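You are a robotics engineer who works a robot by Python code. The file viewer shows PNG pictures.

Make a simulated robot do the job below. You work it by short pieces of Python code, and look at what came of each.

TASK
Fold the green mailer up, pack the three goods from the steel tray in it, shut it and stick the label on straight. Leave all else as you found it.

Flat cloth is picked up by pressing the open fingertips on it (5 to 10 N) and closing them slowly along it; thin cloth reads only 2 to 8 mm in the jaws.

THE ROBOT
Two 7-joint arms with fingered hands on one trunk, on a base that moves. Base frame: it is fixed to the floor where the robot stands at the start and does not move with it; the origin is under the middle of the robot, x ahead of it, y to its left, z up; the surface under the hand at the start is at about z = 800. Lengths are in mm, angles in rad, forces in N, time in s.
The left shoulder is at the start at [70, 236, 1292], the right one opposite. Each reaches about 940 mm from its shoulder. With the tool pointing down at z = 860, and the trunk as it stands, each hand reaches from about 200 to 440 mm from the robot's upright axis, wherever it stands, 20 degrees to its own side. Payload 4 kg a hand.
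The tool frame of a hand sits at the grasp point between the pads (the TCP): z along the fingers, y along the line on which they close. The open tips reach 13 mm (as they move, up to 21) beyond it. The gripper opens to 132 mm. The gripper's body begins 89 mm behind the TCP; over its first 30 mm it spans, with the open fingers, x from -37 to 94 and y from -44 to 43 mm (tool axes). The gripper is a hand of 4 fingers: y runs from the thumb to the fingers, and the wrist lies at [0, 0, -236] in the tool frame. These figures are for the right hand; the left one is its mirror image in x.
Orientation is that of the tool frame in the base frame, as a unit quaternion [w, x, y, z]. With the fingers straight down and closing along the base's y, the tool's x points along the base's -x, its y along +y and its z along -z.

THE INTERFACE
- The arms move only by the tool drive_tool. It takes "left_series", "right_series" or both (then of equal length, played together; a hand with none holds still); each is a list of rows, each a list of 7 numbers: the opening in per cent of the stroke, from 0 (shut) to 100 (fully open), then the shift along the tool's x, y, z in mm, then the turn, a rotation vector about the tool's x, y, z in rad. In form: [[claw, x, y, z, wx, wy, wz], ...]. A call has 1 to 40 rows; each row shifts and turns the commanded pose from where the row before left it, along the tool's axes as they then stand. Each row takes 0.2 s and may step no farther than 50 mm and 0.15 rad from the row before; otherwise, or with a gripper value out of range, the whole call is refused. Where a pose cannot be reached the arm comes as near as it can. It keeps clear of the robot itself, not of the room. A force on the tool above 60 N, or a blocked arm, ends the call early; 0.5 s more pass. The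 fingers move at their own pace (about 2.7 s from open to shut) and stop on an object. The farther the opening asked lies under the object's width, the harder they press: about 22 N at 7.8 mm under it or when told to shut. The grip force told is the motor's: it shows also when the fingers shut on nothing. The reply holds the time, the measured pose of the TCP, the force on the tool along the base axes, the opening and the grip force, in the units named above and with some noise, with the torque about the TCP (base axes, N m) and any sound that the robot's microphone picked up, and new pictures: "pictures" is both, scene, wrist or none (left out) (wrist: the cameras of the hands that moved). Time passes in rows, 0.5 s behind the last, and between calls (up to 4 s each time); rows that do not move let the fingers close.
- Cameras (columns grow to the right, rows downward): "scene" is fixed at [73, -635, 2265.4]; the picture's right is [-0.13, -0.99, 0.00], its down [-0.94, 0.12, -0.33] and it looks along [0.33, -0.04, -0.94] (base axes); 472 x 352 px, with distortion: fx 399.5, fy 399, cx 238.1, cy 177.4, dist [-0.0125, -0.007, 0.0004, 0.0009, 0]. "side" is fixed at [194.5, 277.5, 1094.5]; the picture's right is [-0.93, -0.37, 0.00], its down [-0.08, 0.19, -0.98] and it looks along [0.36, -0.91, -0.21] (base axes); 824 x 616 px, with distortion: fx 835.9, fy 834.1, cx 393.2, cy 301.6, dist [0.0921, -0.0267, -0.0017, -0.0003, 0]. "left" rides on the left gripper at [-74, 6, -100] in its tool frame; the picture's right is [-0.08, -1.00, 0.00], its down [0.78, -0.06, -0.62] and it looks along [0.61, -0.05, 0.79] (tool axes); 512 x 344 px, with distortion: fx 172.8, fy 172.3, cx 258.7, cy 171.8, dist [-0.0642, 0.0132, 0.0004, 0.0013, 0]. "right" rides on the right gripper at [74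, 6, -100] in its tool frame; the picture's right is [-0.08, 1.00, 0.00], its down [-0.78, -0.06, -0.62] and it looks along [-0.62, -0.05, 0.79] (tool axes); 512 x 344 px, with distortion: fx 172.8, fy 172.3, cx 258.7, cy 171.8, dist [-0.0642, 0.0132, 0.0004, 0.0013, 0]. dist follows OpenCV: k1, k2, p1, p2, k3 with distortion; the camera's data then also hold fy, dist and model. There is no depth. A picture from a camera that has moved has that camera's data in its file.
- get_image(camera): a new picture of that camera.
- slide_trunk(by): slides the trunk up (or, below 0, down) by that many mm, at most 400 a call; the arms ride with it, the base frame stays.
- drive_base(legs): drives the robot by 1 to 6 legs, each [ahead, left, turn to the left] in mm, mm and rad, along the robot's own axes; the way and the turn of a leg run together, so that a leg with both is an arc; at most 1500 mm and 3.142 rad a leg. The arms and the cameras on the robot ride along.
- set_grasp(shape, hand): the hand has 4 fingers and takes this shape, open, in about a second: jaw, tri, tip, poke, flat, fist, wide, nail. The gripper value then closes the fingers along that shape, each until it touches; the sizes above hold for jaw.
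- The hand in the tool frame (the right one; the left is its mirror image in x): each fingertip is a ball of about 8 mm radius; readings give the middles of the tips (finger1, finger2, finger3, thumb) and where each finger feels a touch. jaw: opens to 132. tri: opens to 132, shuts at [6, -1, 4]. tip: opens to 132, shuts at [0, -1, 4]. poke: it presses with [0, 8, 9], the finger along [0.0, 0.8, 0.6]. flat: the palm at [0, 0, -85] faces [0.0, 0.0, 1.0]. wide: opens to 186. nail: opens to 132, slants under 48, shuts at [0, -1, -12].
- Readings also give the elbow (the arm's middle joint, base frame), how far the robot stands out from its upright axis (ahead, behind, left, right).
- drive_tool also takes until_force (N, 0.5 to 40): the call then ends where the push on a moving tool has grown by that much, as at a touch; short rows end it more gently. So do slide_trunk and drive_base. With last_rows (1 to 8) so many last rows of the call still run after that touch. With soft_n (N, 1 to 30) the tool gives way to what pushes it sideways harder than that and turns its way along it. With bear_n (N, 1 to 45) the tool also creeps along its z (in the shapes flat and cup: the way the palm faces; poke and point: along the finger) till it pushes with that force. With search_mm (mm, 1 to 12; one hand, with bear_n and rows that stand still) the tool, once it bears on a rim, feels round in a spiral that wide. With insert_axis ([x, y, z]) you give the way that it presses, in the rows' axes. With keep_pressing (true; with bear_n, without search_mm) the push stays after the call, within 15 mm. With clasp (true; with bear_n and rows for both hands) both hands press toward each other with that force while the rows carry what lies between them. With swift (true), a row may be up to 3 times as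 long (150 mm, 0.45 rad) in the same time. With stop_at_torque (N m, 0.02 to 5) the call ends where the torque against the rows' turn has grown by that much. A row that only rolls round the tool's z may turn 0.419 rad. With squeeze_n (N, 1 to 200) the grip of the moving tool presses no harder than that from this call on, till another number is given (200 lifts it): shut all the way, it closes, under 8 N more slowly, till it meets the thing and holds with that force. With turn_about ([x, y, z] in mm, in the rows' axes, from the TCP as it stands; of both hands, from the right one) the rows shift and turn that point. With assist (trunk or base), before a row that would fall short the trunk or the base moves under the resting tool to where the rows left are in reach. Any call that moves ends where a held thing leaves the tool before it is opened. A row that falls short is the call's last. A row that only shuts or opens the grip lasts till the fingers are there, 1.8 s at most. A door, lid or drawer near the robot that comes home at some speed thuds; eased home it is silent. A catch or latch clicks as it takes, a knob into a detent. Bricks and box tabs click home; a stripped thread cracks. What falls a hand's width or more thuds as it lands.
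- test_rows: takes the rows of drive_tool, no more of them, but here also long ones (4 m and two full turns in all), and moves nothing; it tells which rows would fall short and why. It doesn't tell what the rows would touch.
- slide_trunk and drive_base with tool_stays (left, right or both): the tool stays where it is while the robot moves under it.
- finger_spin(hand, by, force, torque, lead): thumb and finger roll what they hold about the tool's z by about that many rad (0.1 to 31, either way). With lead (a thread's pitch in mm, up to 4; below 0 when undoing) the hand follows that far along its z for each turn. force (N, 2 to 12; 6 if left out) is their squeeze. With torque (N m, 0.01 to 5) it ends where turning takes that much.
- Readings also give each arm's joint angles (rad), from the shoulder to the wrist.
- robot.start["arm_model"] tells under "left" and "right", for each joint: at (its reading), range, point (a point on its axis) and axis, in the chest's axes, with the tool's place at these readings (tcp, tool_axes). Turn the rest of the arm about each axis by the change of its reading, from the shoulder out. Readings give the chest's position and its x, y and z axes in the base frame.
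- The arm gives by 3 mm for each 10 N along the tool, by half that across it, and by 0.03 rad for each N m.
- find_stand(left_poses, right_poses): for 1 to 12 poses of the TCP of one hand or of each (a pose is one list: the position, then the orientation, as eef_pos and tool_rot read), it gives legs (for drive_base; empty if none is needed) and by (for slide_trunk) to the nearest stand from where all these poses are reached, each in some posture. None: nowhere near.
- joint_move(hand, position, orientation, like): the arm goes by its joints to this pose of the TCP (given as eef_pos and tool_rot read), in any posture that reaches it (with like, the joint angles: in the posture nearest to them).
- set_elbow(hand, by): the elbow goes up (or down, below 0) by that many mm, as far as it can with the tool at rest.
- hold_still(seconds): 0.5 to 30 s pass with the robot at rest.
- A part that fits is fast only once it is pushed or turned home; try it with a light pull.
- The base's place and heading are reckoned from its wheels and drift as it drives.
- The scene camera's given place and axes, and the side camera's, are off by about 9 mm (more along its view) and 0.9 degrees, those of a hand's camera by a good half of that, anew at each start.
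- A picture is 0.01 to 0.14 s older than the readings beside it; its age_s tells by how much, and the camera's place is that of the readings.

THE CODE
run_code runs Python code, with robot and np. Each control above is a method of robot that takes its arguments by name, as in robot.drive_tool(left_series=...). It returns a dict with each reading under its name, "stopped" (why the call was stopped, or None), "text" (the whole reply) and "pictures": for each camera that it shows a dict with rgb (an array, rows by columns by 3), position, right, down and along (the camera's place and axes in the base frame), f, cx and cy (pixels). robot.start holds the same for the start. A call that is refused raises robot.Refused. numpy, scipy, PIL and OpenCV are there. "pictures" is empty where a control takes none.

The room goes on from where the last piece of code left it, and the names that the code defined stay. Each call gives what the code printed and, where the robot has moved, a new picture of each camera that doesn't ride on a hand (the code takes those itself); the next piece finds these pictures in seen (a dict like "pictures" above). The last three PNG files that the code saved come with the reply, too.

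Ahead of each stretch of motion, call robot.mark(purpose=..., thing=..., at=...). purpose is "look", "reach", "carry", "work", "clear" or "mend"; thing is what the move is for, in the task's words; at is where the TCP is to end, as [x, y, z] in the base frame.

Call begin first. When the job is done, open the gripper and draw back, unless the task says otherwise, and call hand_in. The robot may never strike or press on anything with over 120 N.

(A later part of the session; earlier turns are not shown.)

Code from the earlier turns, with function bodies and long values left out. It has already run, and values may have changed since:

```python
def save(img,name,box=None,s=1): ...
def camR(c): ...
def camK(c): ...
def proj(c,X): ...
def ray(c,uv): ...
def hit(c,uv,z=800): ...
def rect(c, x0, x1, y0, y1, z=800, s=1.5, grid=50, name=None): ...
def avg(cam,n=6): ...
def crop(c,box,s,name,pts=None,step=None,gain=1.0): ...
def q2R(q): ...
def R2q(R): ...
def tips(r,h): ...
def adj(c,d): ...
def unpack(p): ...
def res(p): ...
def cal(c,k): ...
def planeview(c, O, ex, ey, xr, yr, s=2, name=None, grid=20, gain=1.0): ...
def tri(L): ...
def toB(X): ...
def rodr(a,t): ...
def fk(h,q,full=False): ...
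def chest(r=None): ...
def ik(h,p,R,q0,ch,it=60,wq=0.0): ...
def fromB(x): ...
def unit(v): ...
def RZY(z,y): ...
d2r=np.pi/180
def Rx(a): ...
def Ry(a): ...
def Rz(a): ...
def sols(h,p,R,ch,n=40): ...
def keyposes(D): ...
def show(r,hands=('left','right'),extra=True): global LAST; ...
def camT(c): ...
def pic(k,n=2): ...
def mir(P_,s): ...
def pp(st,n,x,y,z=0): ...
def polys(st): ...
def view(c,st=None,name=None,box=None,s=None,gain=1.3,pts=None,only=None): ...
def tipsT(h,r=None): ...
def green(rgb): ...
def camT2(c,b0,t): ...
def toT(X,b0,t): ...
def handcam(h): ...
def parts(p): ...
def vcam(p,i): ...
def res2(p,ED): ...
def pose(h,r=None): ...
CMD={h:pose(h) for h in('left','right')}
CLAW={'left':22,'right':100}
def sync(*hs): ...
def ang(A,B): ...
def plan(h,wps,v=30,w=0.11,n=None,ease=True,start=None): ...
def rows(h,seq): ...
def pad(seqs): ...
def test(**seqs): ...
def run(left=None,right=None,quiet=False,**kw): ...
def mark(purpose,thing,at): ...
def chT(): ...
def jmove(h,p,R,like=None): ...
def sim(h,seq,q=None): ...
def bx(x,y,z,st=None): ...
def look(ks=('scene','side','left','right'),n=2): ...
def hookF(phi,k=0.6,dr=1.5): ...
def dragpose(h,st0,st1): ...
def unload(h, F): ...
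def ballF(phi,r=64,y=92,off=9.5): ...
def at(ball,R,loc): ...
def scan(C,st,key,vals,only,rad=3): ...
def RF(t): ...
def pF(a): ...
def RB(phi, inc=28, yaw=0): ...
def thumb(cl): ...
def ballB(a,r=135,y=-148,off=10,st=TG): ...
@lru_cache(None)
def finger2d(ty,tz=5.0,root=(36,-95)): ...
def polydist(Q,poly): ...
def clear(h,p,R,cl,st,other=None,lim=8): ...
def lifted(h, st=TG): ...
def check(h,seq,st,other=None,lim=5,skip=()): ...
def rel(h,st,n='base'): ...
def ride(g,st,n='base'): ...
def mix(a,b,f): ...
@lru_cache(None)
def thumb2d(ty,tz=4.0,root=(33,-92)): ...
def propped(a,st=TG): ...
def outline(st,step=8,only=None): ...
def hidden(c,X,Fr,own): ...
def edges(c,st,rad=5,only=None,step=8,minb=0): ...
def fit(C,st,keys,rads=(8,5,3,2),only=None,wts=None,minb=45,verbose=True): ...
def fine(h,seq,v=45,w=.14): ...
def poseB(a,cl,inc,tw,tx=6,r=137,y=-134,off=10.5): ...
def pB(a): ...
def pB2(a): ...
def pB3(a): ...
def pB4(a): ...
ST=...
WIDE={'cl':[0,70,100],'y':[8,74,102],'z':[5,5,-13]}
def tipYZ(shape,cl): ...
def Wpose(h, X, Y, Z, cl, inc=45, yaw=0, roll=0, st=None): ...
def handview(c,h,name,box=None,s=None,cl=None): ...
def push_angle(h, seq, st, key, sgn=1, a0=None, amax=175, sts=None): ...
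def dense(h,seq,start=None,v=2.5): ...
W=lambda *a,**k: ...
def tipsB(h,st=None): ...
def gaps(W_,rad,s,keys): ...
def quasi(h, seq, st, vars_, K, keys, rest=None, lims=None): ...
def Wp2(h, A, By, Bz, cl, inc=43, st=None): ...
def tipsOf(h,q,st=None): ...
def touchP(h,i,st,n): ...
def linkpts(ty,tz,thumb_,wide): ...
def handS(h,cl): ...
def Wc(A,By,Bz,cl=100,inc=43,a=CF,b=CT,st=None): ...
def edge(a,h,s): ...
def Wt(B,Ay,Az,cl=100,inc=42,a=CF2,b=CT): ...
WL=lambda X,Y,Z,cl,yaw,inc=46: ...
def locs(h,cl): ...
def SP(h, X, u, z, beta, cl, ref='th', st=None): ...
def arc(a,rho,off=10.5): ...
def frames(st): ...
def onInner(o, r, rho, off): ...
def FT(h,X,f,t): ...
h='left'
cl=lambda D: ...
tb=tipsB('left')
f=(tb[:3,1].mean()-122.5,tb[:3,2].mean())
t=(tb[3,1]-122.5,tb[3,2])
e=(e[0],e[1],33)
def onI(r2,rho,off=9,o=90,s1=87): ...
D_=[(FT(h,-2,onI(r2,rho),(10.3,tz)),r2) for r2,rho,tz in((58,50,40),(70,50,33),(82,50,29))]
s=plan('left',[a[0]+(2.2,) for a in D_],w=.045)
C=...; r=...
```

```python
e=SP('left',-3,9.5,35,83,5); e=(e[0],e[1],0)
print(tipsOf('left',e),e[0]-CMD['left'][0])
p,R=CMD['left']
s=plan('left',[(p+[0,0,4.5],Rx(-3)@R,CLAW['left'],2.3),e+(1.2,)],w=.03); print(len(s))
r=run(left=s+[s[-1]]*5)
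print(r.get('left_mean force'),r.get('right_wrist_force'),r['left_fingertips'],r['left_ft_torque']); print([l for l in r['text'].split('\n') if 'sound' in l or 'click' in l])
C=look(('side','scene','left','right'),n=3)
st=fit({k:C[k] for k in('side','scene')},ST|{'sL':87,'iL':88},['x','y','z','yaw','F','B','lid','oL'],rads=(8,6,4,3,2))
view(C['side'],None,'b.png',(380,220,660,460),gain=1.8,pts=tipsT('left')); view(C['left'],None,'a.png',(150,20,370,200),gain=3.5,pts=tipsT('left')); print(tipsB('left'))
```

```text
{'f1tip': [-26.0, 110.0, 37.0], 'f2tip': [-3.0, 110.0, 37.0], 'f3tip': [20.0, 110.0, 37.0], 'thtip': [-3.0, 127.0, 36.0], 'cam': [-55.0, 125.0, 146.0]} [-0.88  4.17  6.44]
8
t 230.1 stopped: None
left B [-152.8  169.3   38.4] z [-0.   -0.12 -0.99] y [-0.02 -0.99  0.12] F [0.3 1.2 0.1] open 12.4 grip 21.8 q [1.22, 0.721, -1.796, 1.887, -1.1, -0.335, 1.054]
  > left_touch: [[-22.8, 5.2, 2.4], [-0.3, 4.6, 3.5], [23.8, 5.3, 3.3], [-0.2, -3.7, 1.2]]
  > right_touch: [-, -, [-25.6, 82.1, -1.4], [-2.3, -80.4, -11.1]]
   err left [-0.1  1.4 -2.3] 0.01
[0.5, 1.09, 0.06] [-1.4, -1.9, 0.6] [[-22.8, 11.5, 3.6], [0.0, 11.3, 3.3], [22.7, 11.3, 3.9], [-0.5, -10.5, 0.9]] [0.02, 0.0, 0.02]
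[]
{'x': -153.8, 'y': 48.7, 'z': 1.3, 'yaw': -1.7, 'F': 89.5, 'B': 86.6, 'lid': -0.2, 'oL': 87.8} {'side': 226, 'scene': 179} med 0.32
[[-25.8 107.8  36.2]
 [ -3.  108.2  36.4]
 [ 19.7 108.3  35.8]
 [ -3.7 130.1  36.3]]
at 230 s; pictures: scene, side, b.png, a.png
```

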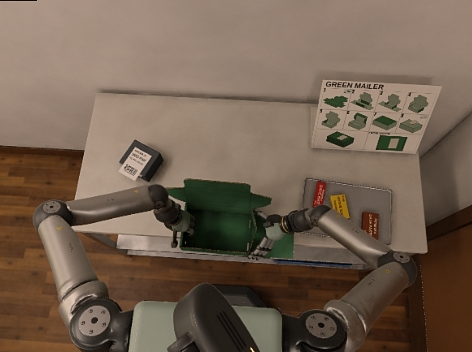

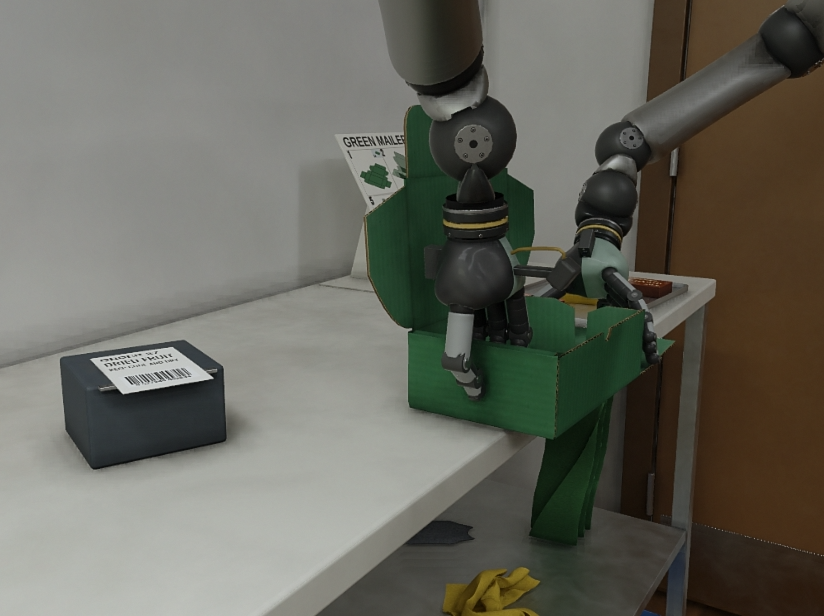

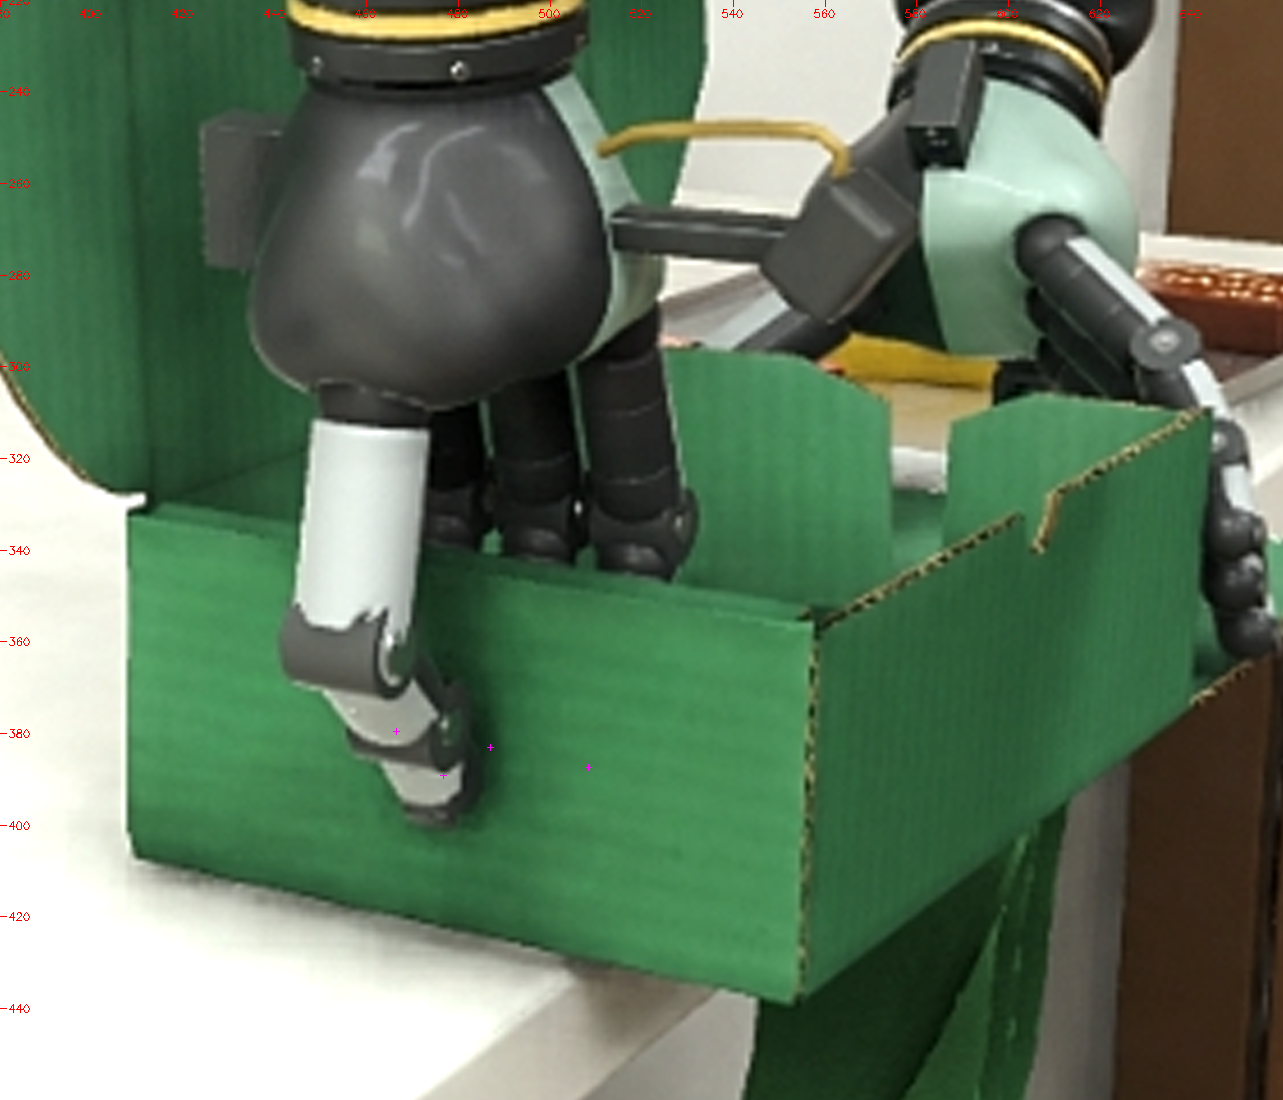

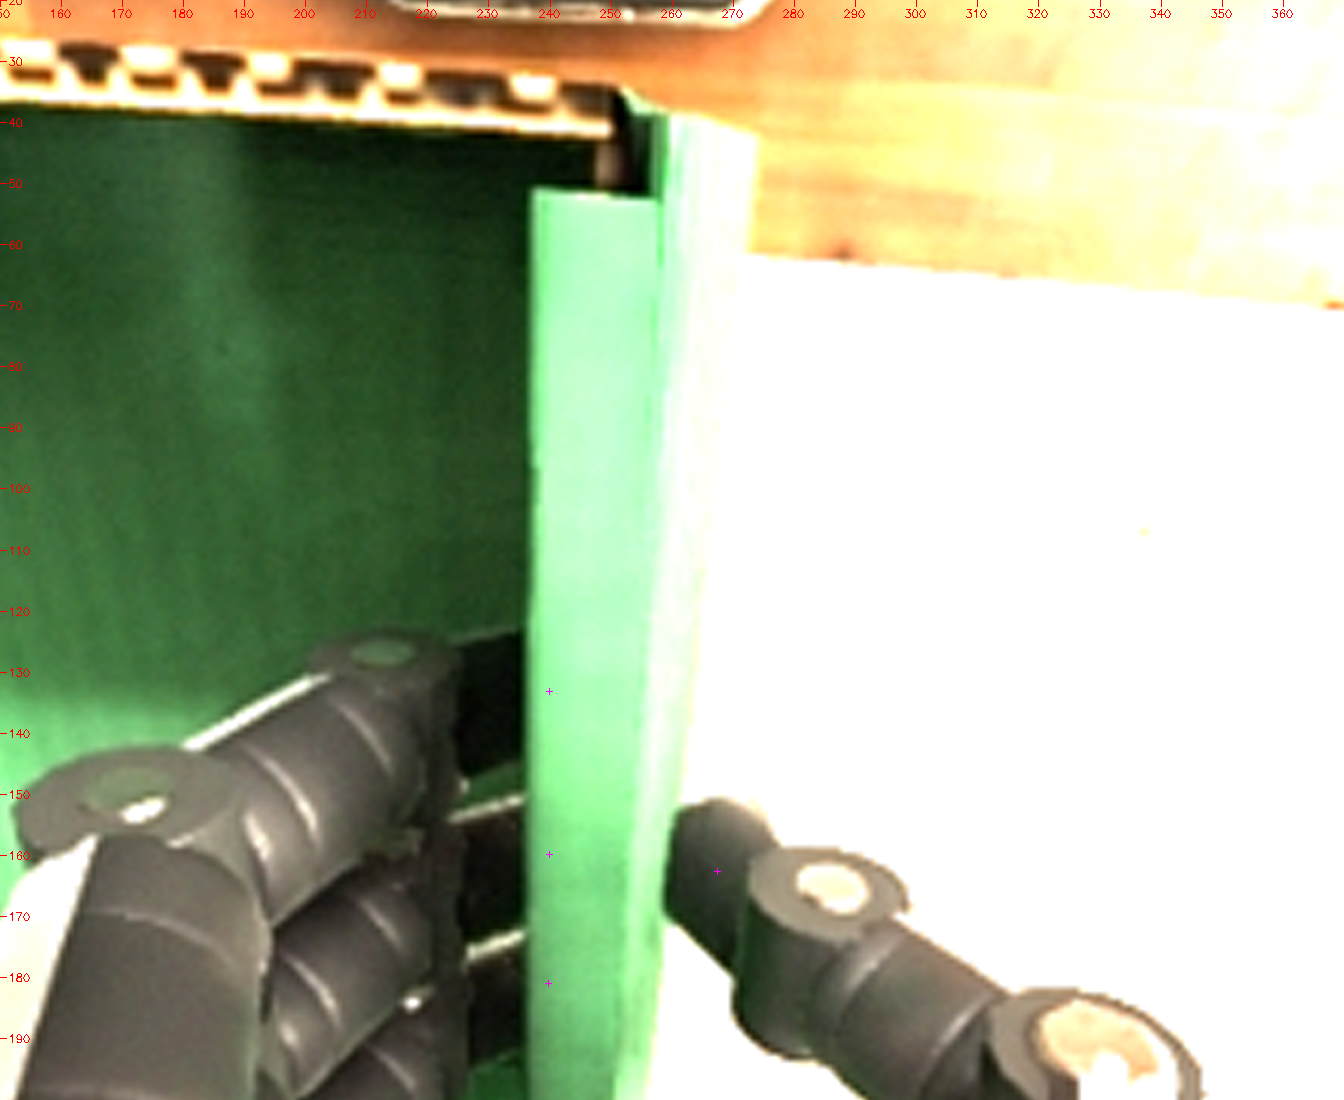

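```python
p,R=CMD['left']
s=plan('left',[(p+[0,0.5,-11],Rx(9)@R,0,1.6)],w=.03); print(len(s),s[-1][1][:,2])
r=run(left=s+[s[-1]]*3,until_force=24)
print(r.get('left_mean force'),r.get('right_wrist_force'),r['left_fingertips'],r['left_ft_torque']); print([l for l in r['text'].split('\n') if 'sound' in l or 'click' in l])
C=look(('side','scene','left','right'),n=3)
view(C['side'],None,'b.png',(380,280,600,450),gain=1.8); view(C['left'],None,'a.png',(150,20,370,200),gain=3.5,pts=tipsT('left')); print(tipsB('left')); view(C['right'],None,'c.png',(220,140,310,230),gain=5)
```

```text
9 [-0.    0.03 -1.  ]
t 232.7 stopped: None
left B [-152.5  167.7   34.3] z [-0.    0.03 -1.  ] y [-0.02 -1.   -0.03] F [-0.1  1.8 17.1] open 12.3 grip 22.1 q [1.257, 0.578, -1.843, 1.831, -1.234, -0.38, 1.201]
  > left_touch: [[-23.1, 4.1, 4.3], [0.0, 5.3, 3.5], [23.7, 5.2, 4.0], [-0.3, -5.4, 0.7]]
  > right_touch: [-, -, [-26.4, 82.8, -1.4], [-2.4, -79.6, -13.1]]
  > heard: click, click
   err left [ 0.2 -0.7  4.6] 0.005
[0.23, 1.77, 17.06] [1.0, -0.7, 0.4] [[-22.6, 9.9, 4.0], [0.2, 9.9, 3.1], [22.8, 11.5, 2.9], [0.6, -10.5, 2.2]] [-0.05, 0.01, 0.0]
['heard: click, click']
[[-25.3 108.4  30. ]
 [ -2.5 108.5  30.9]
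 [ 20.1 107.   31. ]
 [ -2.2 128.8  32.5]]
at 233 s; pictures: scene, side, b.png, a.png, c.png
```

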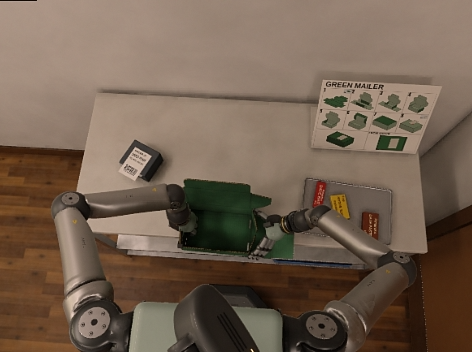

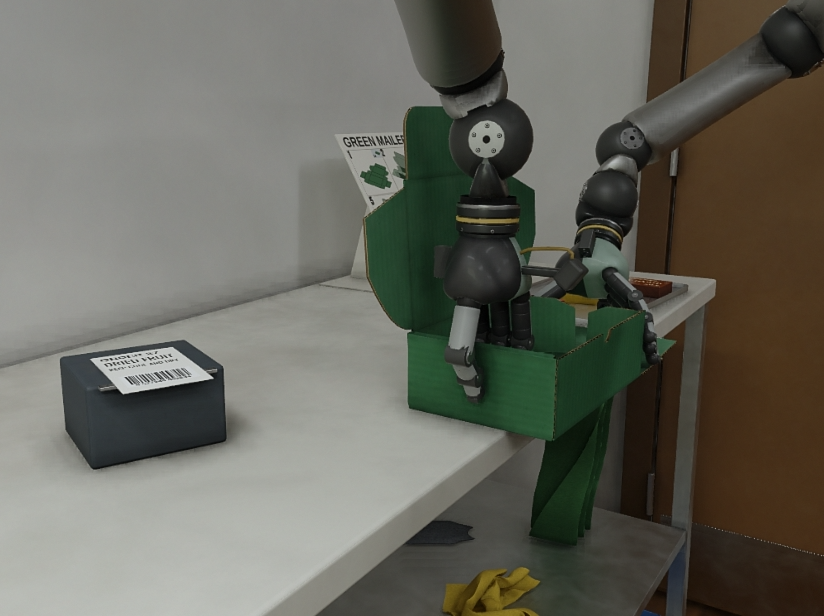

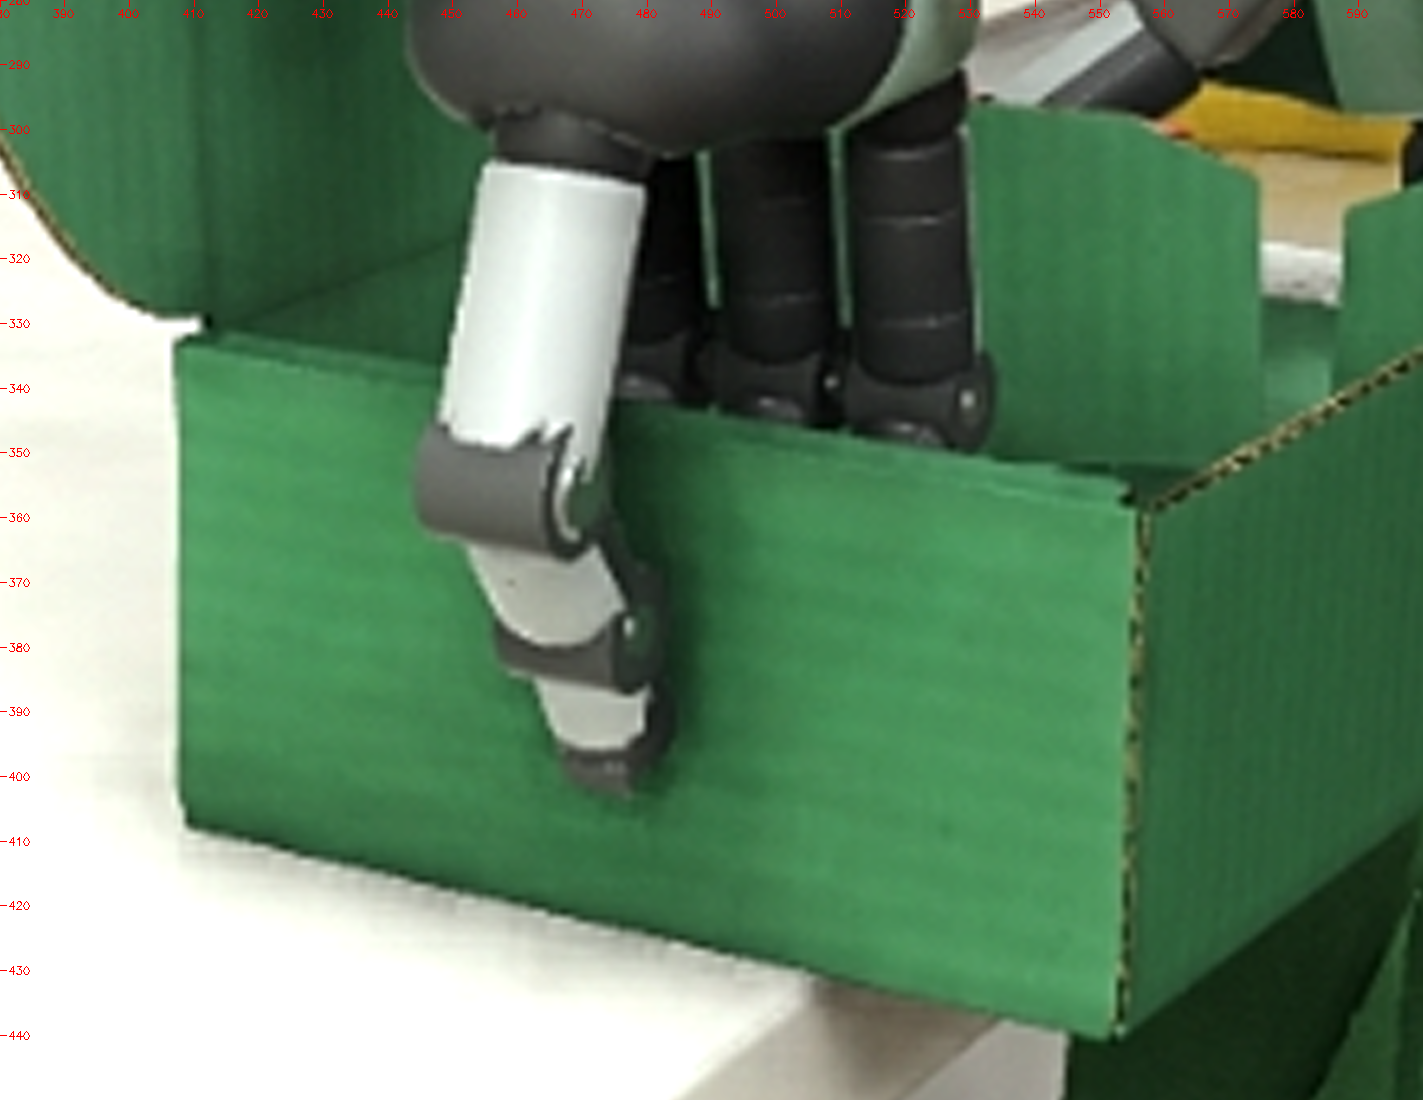

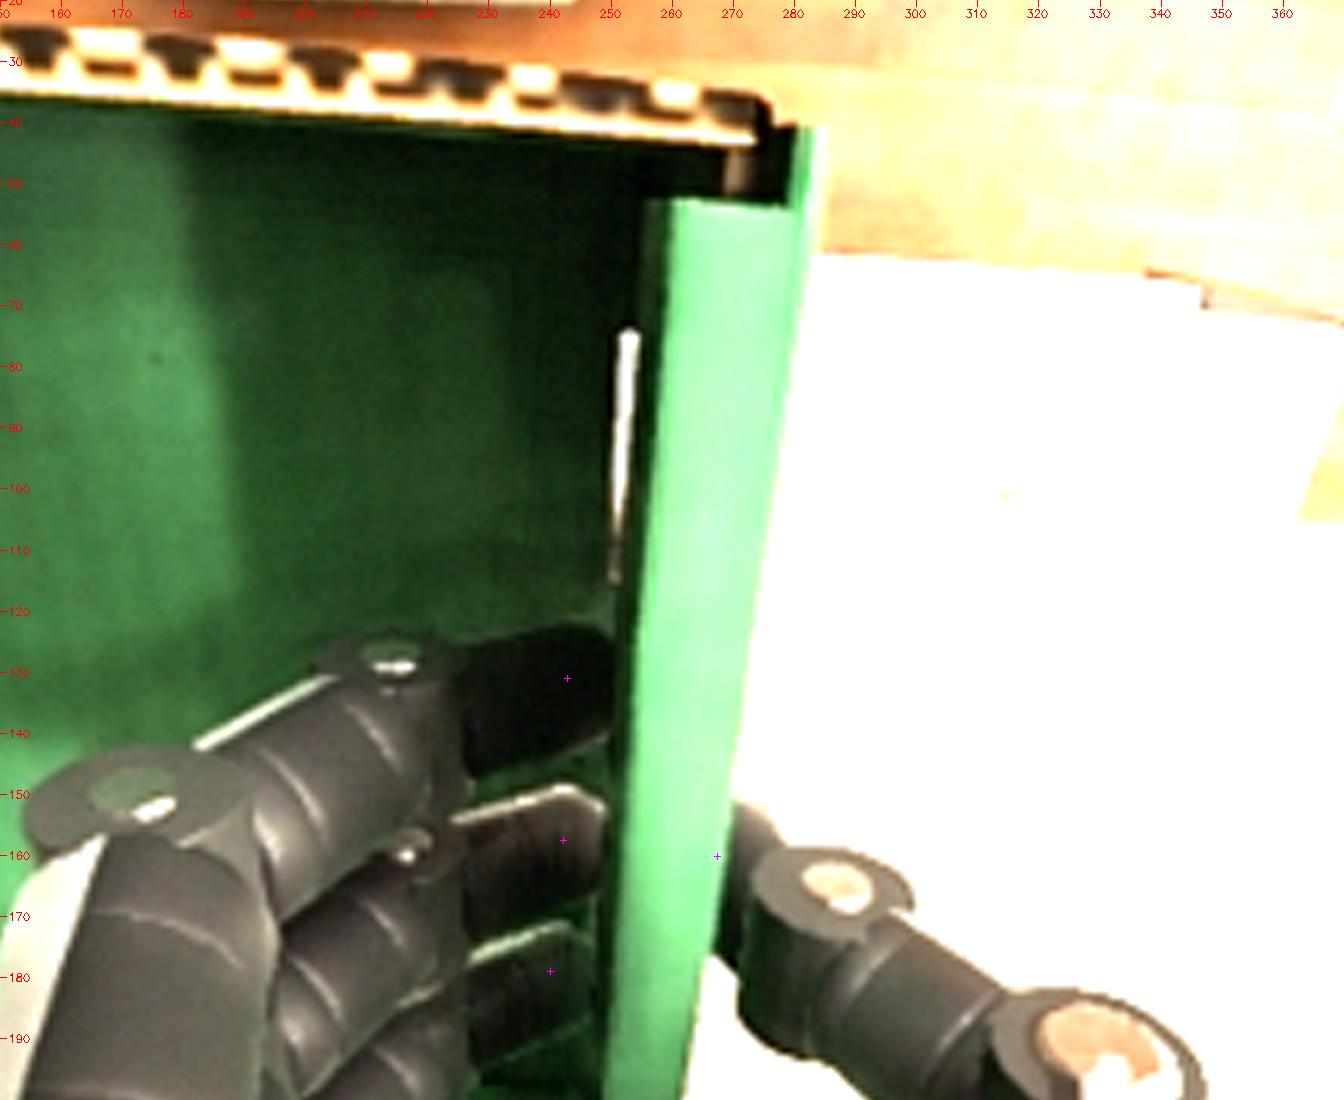

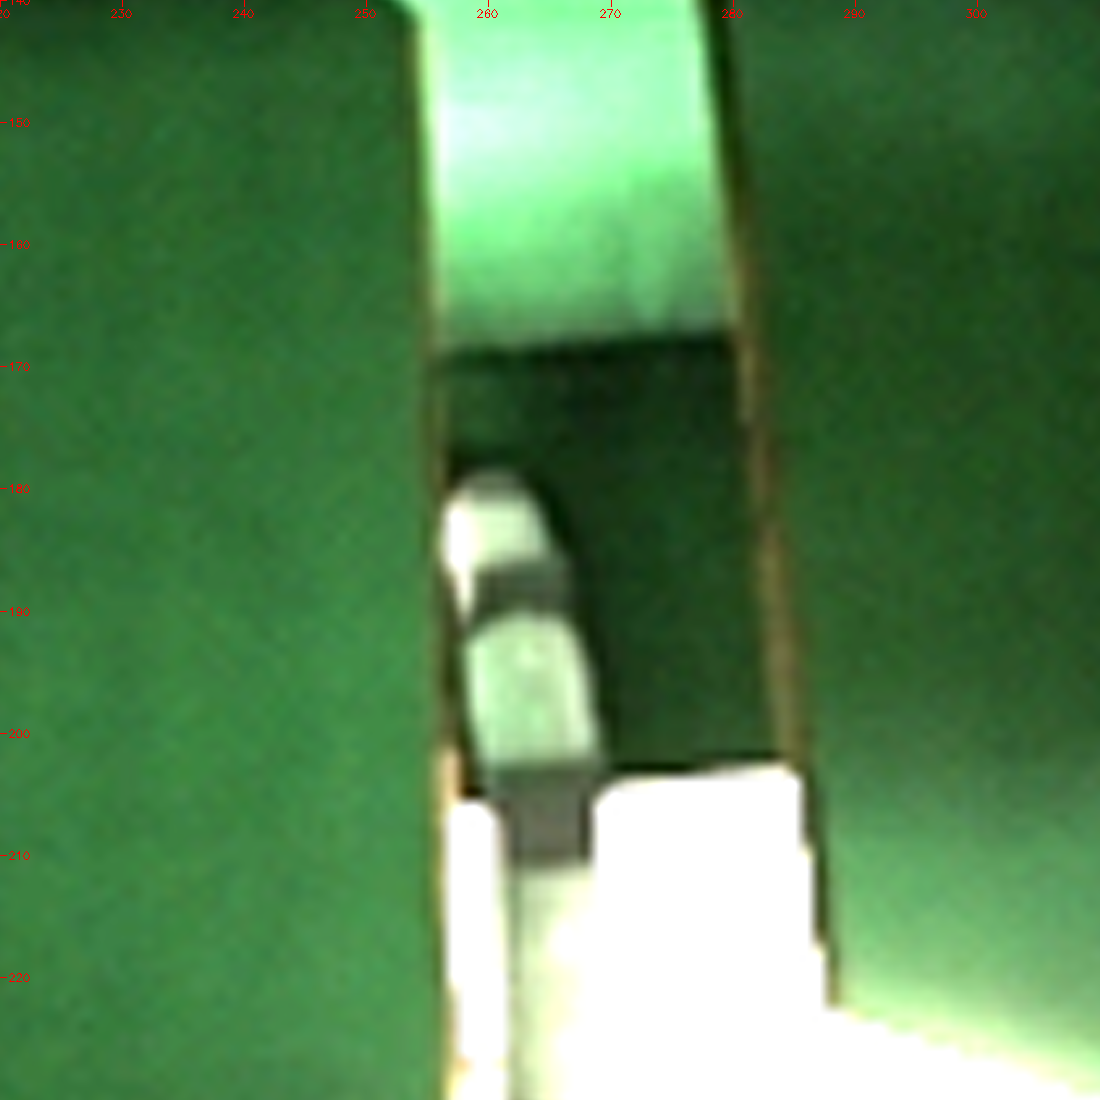

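```python
import inspect
ST.update(x=-153.3,y=49,yaw=-1.8,F=89,B=87,oL=90,sL=90,iL=90,rL=0,eFL=90,eBL=90,eFR=70,eBR=68)
C=look()
view(C['side'],ST,'a.png',gain=1.2); view(C['scene'],None,'b.png',box=(60,100,400,352)); view(C['right'],None,'c.png')
```

```text
at 233 s; pictures: a.png, b.png, c.png
```

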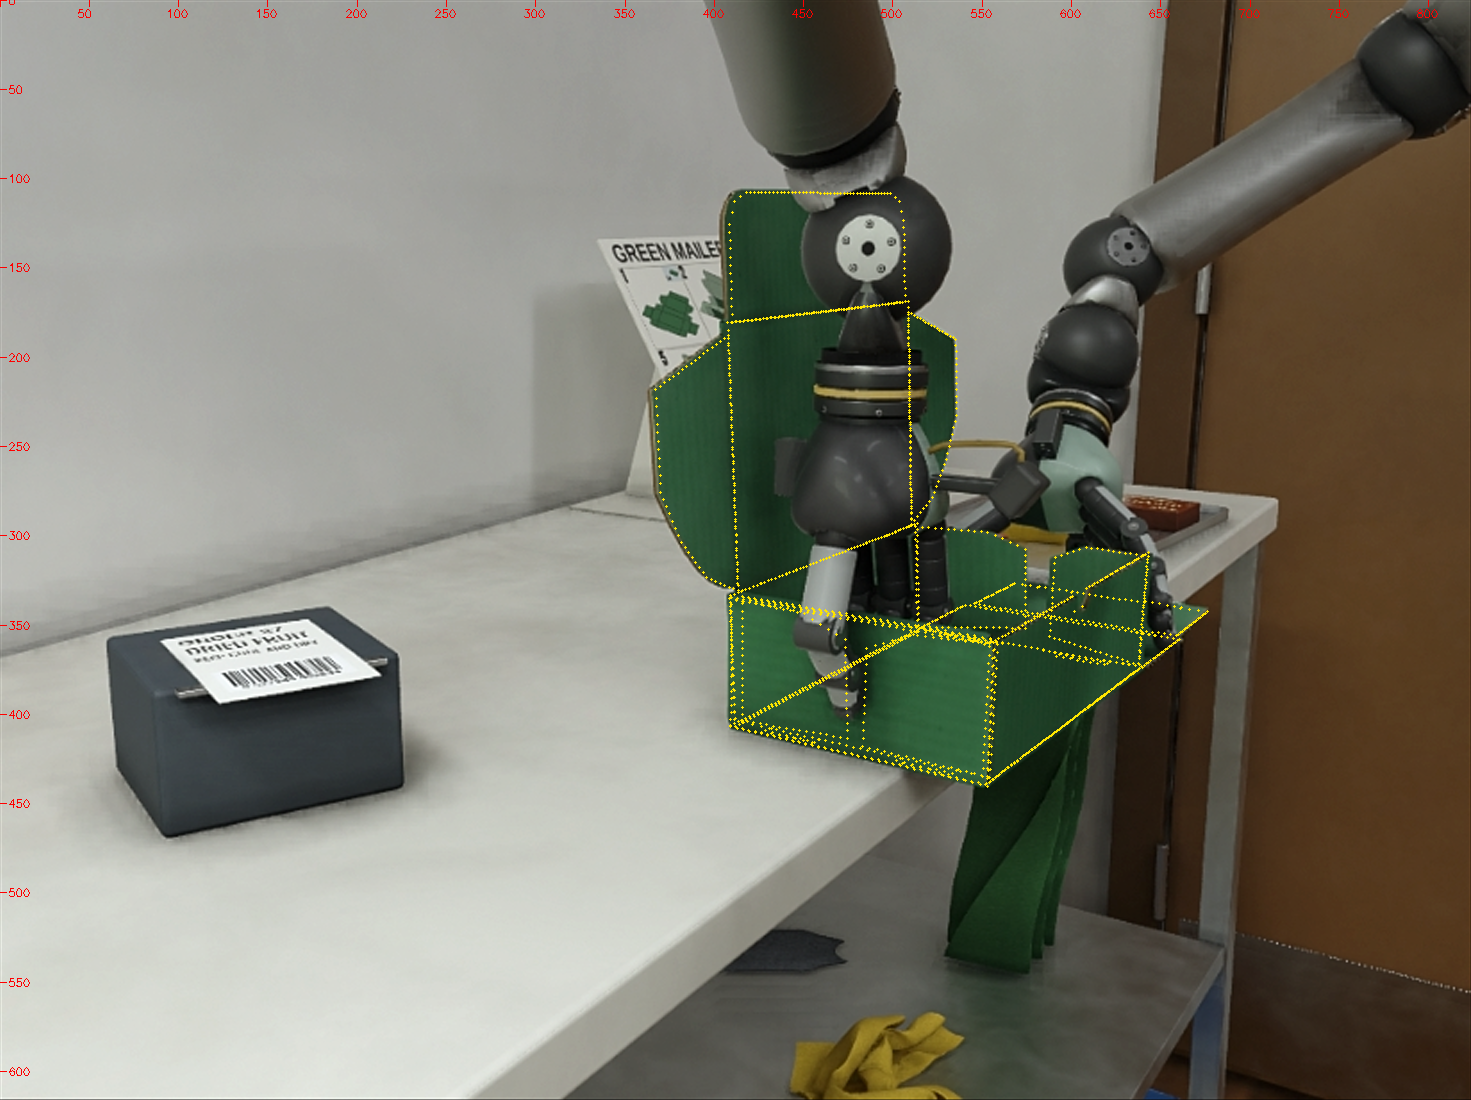

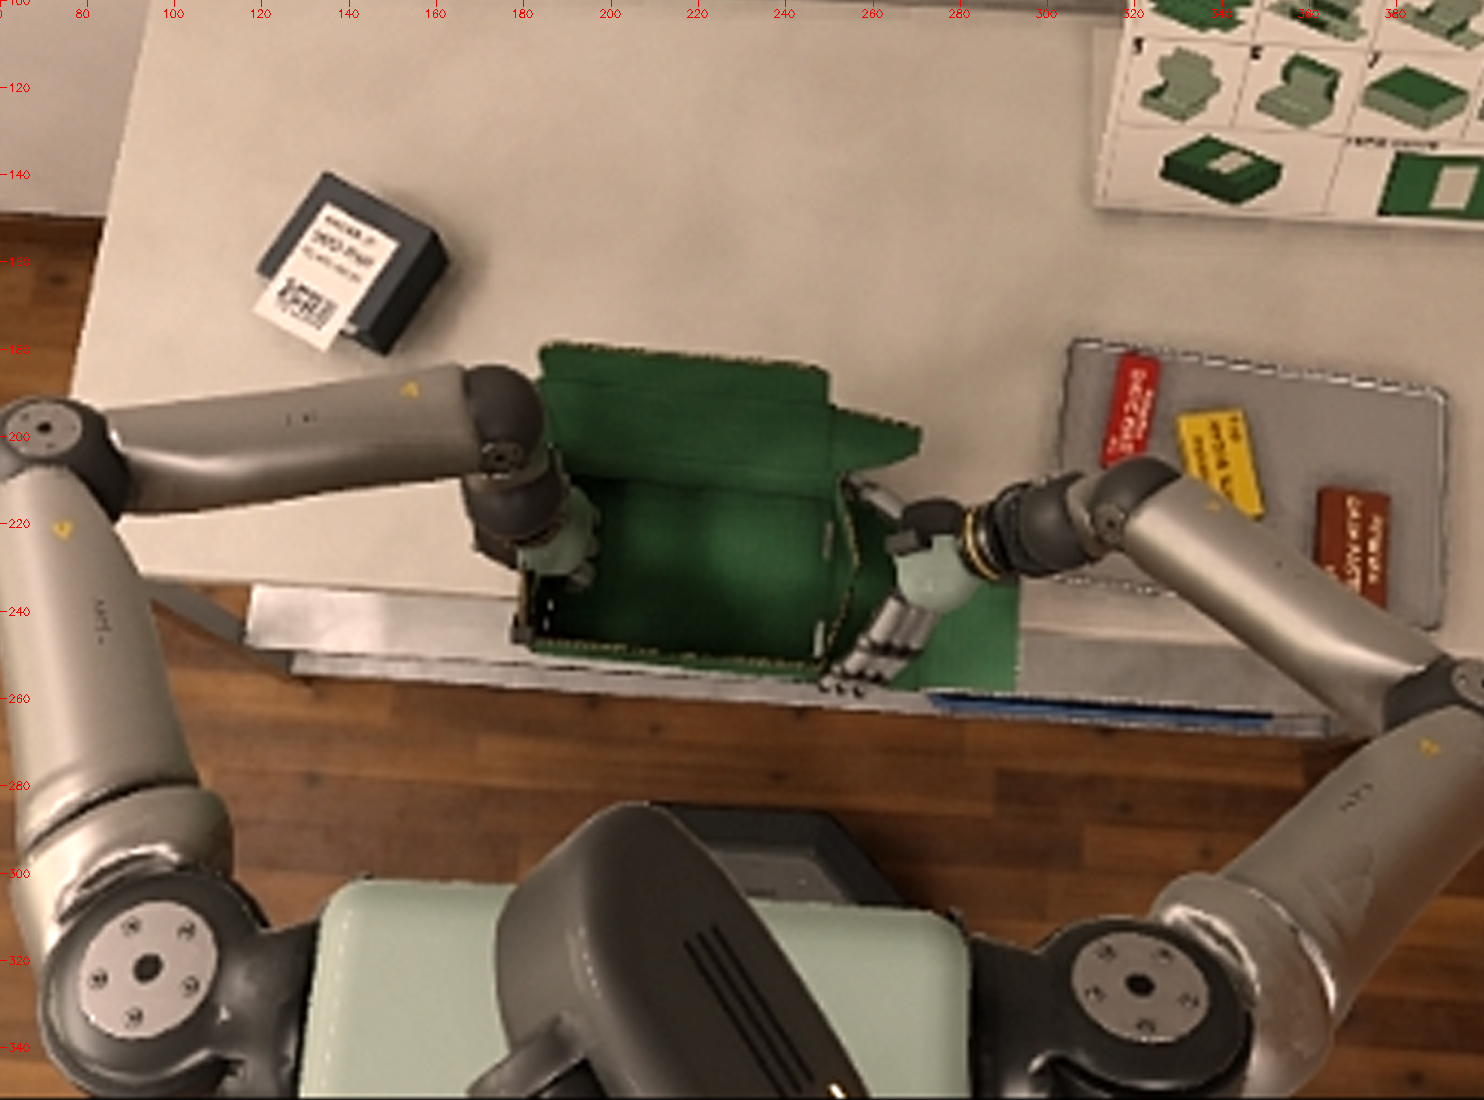

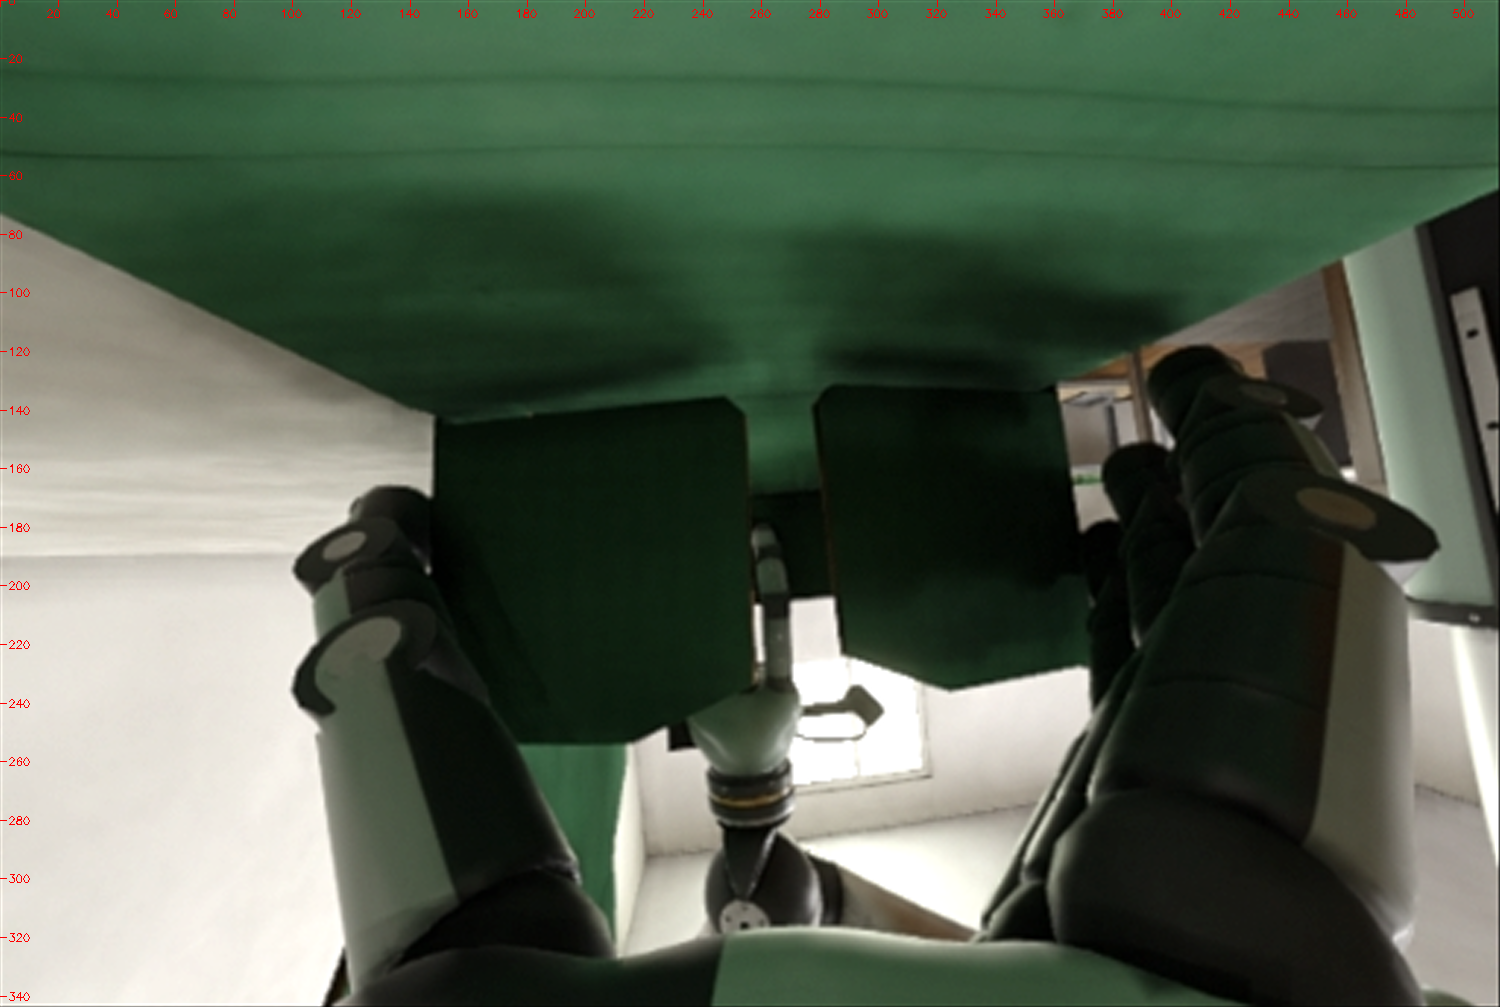

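```python
print(WIDE)
for hh in('left','right'): print(hh,CMD[hh][0].round(1),pose(hh)[0].round(1),CLAW[hh],tipsB(hh))
for cl_ in(26,30,34,38):
  for Y in(-80,-70,-60,-50):
    sq=dense('right',[Wpose('right',0,Y,33,cl_,48)],start=Wpose('right',0,-160,33,cl_,48))
    a=push_angle('right',sq,ST,'eFR')[-1]; b=push_angle('right',sq,ST,'eBR')[-1]
    s=dict(ST,eFR=a[0],eBR=b[0]); print(cl_,Y,a,b,{k:v for k,v in clear('right',*sq[-1],s,None,6).items() if 'eFR' not in k and 'eBR' not in k})
```

```text
{'cl': [0, 54, 70, 85, 100], 'y': [8, 58.4, 73, 87, 101], 'z': [5, 5, 4, -2, -11.5]}
left [-152.7  168.4   29.7] [-152.5  167.7   34.3] 0.0 [[-25.4 108.7  30. ]
 [ -2.6 108.9  30.9]
 [ 20.  107.4  31. ]
 [ -2.4 129.2  32.5]]
right [-155.4  -75.7   21.9] [-157.1  -75.4   22. ] 87 [[ -84.7 -155.5    9.4]
 [ -84.8 -139.8   27.5]
 [ -88.2 -124.5   43.4]
 [  89.8 -115.1   23.1]]
26 -80 (158, ('f3d', [-139.0, -173.0, -12.0])) (139, ('thtip', [110.0, -180.0, -11.0])) {}
26 -70 (162, ('f3d', [-139.0, -182.0, -12.0])) (146, ('thd', [124.0, -172.0, -12.0])) {}
26 -60 (164, '') (152, ('thm', [148.0, -155.0, -12.0])) {}
26 -50 (165, '') (158, ('thm', [148.0, -163.0, -12.0])) {}
30 -80 (161, ('f3d', [-139.0, -171.0, -12.0])) (141, ('thtip', [111.0, -177.0, -10.0])) {}
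30 -70 (164, '') (148, ('thd', [125.0, -170.0, -12.0])) {}
30 -60 (167, ('f3d', [-139.0, -189.0, -12.0])) (154, ('thm', [148.0, -153.0, -12.0])) {}
30 -50 (168, '') (160, ('thm', [148.0, -161.0, -12.0])) {}
34 -80 (164, '') (144, ('thtip', [111.0, -174.0, -10.0])) {}
34 -70 (167, '') (151, ('thd', [125.0, -167.0, -12.0])) {}
34 -60 (169, '') (156, ('thd', [125.0, -175.0, -12.0])) {}
34 -50 (170, '') (162, ('thm', [149.0, -160.0, -12.0])) {}
38 -80 (168, ('f3d', [-140.0, -167.0, -12.0])) (148, ('thtip', [111.0, -171.0, -11.0])) {}
38 -70 (170, ('f3d', [-140.0, -177.0, -12.0])) (154, ('thd', [125.0, -165.0, -12.0])) {}
38 -60 (171, '') (159, ('thd', [125.0, -173.0, -12.0])) {}
38 -50 (172, '') (163, ('thm', [150.0, -159.0, -12.0])) {}
at 233 s; pictures: none, as the robot has not moved
```

```python
print(CMD['right'][1].round(3)); 
for X_,Y,cl_,yw in[(6,-58,40,0),(8,-58,42,0),(6,-55,42,0),(4,-58,42,-4),(4,-58,42,4),(6,-60,45,0)]:
    sq=dense('right',[Wpose('right',X_*.7,-100,33,32,48,yw*.5),Wpose('right',X_,Y,33,cl_,48,yw)],start=Wpose('right',0,-160,33,32,48))
    a=push_angle('right',sq,ST,'eFR',amax=179)[-1]; b=push_angle('right',sq,ST,'eBR',amax=179)[-1]
    s=dict(ST,eFR=a[0],eBR=b[0]); print(X_,Y,cl_,yw,a,b,{k:v for k,v in clear('right',*sq[-1],s,None,8).items() if 'eFR' not in k and 'eBR' not in k})
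wps=[Wpose('right',1,-147,28,87,43)+(14,),Wpose('right',2,-160,32,60,46)+(14,),Wpose('right',2,-158,33,32,48)+(14,),Wpose('right',4,-100,33,32,48)+(16,),Wpose('right',7,-58,33,42,48)+(9,)]
S=plan('right',wps); D_=dense('right',S)
aF=push_angle('right',D_,ST,'eFR',amax=179); aB=push_angle('right',D_,ST,'eBR',amax=179)
sts=[dict(ST,eFR=a[0],eBR=b[0]) for a,b in zip(aF,aB)]
check('right',D_,sts,other=(*CMD['left'],0),lim=8,skip=('eFR','eBR'))
print([(a[0],b[0]) for a,b in zip(aF,aB)][::5]); test(right=S)
for q in S: print(tipsOf('right',q),round(q[2]))
```

```text
[[ 0.05 -0.99 -0.11]
 [-0.67 -0.12  0.73]
 [-0.74  0.04 -0.67]]
6 -58 40 0 (168, '') (171, ('thm', [150.0, -148.0, -12.0])) {'thm-B': 4.6, 'thm-lid': 5.5}
8 -58 42 0 (167, ('f3d', [-141.0, -190.0, -11.0])) (176, ('thm', [151.0, -146.0, -12.0])) {'thm-B': 2.0, 'thp-B': 7.1, 'thm-lid': 3.0, 'thp-lid': 7.1}
6 -55 42 0 (169, '') (173, ('thm', [151.0, -150.0, -12.0])) {'thm-B': 4.0, 'thm-lid': 4.9}
4 -58 42 -4 (171, ('f3d', [-141.0, -192.0, -12.0])) (164, ('thd', [126.0, -169.0, -12.0])) {}
4 -58 42 4 (170, ('f3d', [-141.0, -184.0, -12.0])) (174, ('thm', [151.0, -151.0, -12.0])) {'thm-B': 3.7, 'thm-lid': 4.6}
6 -60 45 0 (170, ('f3d', [-141.0, -186.0, -12.0])) (173, ('thm', [151.0, -145.0, -12.0])) {'thm-B': 3.3, 'thm-lid': 4.1}
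right clearances {'thd-B': (0.4, 0), 'thtip-B': (1.5, 0), 'f3tip-F': (1.8, 0), 'f3d-F': (1.9, 0), 'thm-B': (3.0, 84), 'f1tip-oR': (3.8, 0), 'thm-lid': (4.0, 84), 'f1d-oR': (5.2, 0), 'thm-dR': (7.2, 76)}
[(70, 68), (70, 68), (70, 68), (70, 68), (70, 68), (70, 68), (70, 68), (71, 68), (79, 68), (94, 72), (111, 88), (126, 106), (141, 121), (151, 135), (158, 147), (163, 157), (166, 167)]
20 rows: every row is in reach
{'f1tip': [-87.0, -160.0, 11.0], 'f2tip': [-88.0, -144.0, 28.0], 'f3tip': [-89.0, -129.0, 44.0], 'thtip': [91.0, -131.0, 25.0], 'cam': [5.0, -247.0, 56.0]} 87
{'f1tip': [-89.0, -162.0, 11.0], 'f2tip': [-89.0, -147.0, 28.0], 'f3tip': [-89.0, -131.0, 44.0], 'thtip': [90.0, -145.0, 28.0], 'cam': [-3.0, -255.0, 58.0]} 87
{'f1tip': [-85.0, -165.0, 11.0], 'f2tip': [-85.0, -149.0, 28.0], 'f3tip': [-85.0, -133.0, 44.0], 'thtip': [86.0, -151.0, 29.0], 'cam': [-6.0, -260.0, 61.0]} 83
{'f1tip': [-79.0, -169.0, 12.0], 'f2tip': [-79.0, -153.0, 29.0], 'f3tip': [-79.0, -137.0, 45.0], 'thtip': [81.0, -155.0, 30.0], 'cam': [-6.0, -266.0, 65.0]} 77
{'f1tip': [-72.0, -173.0, 13.0], 'f2tip': [-72.0, -157.0, 30.0], 'f3tip': [-72.0, -140.0, 46.0], 'thtip': [75.0, -157.0, 30.0], 'cam': [-5.0, -271.0, 70.0]} 70
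{'f1tip': [-65.0, -176.0, 15.0], 'f2tip': [-65.0, -159.0, 31.0], 'f3tip': [-65.0, -143.0, 47.0], 'thtip': [68.0, -160.0, 32.0], 'cam': [-5.0, -273.0, 74.0]} 62
{'f1tip': [-58.0, -176.0, 16.0], 'f2tip': [-58.0, -159.0, 32.0], 'f3tip': [-58.0, -143.0, 48.0], 'thtip': [61.0, -160.0, 33.0], 'cam': [-5.0, -273.0, 76.0]} 55
{'f1tip': [-50.0, -176.0, 17.0], 'f2tip': [-50.0, -159.0, 32.0], 'f3tip': [-50.0, -142.0, 48.0], 'thtip': [53.0, -160.0, 33.0], 'cam': [-5.0, -272.0, 77.0]} 46
{'f1tip': [-42.0, -175.0, 17.0], 'f2tip': [-42.0, -158.0, 33.0], 'f3tip': [-42.0, -141.0, 48.0], 'thtip': [45.0, -159.0, 33.0], 'cam': [-5.0, -271.0, 79.0]} 37
{'f1tip': [-37.0, -173.0, 17.0], 'f2tip': [-37.0, -156.0, 33.0], 'f3tip': [-37.0, -139.0, 48.0], 'thtip': [40.0, -157.0, 33.0], 'cam': [-5.0, -268.0, 80.0]} 32
{'f1tip': [-36.0, -159.0, 17.0], 'f2tip': [-36.0, -142.0, 33.0], 'f3tip': [-36.0, -125.0, 48.0], 'thtip': [40.0, -143.0, 33.0], 'cam': [-5.0, -254.0, 80.0]} 32
{'f1tip': [-36.0, -139.0, 17.0], 'f2tip': [-36.0, -122.0, 33.0], 'f3tip': [-36.0, -105.0, 48.0], 'thtip': [41.0, -123.0, 33.0], 'cam': [-4.0, -235.0, 80.0]} 32
{'f1tip': [-35.0, -122.0, 17.0], 'f2tip': [-35.0, -105.0, 33.0], 'f3tip': [-35.0, -87.0, 48.0], 'thtip': [42.0, -105.0, 33.0], 'cam': [-3.0, -217.0, 80.0]} 32
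{'f1tip': [-35.0, -111.0, 17.0], 'f2tip': [-35.0, -94.0, 33.0], 'f3tip': [-35.0, -77.0, 48.0], 'thtip': [43.0, -94.0, 33.0], 'cam': [-3.0, -206.0, 80.0]} 33
{'f1tip': [-37.0, -102.0, 17.0], 'f2tip': [-37.0, -85.0, 33.0], 'f3tip': [-37.0, -68.0, 48.0], 'thtip': [46.0, -85.0, 33.0], 'cam': [-2.0, -197.0, 80.0]} 35
{'f1tip': [-38.0, -94.0, 17.0], 'f2tip': [-38.0, -77.0, 33.0], 'f3tip': [-38.0, -60.0, 48.0], 'thtip': [48.0, -78.0, 33.0], 'cam': [-2.0, -189.0, 80.0]} 37
{'f1tip': [-39.0, -88.0, 17.0], 'f2tip': [-39.0, -71.0, 33.0], 'f3tip': [-39.0, -53.0, 48.0], 'thtip': [49.0, -71.0, 33.0], 'cam': [-1.0, -183.0, 80.0]} 38
{'f1tip': [-39.0, -82.0, 17.0], 'f2tip': [-39.0, -65.0, 33.0], 'f3tip': [-39.0, -48.0, 48.0], 'thtip': [51.0, -66.0, 33.0], 'cam': [-1.0, -178.0, 80.0]} 39
{'f1tip': [-41.0, -78.0, 17.0], 'f2tip': [-41.0, -61.0, 33.0], 'f3tip': [-41.0, -44.0, 48.0], 'thtip': [53.0, -62.0, 33.0], 'cam': [-0.0, -173.0, 80.0]} 41
{'f1tip': [-41.0, -75.0, 17.0], 'f2tip': [-41.0, -58.0, 33.0], 'f3tip': [-41.0, -41.0, 48.0], 'thtip': [54.0, -58.0, 33.0], 'cam': [0.0, -170.0, 80.0]} 42
at 233 s; pictures: scene, side
```

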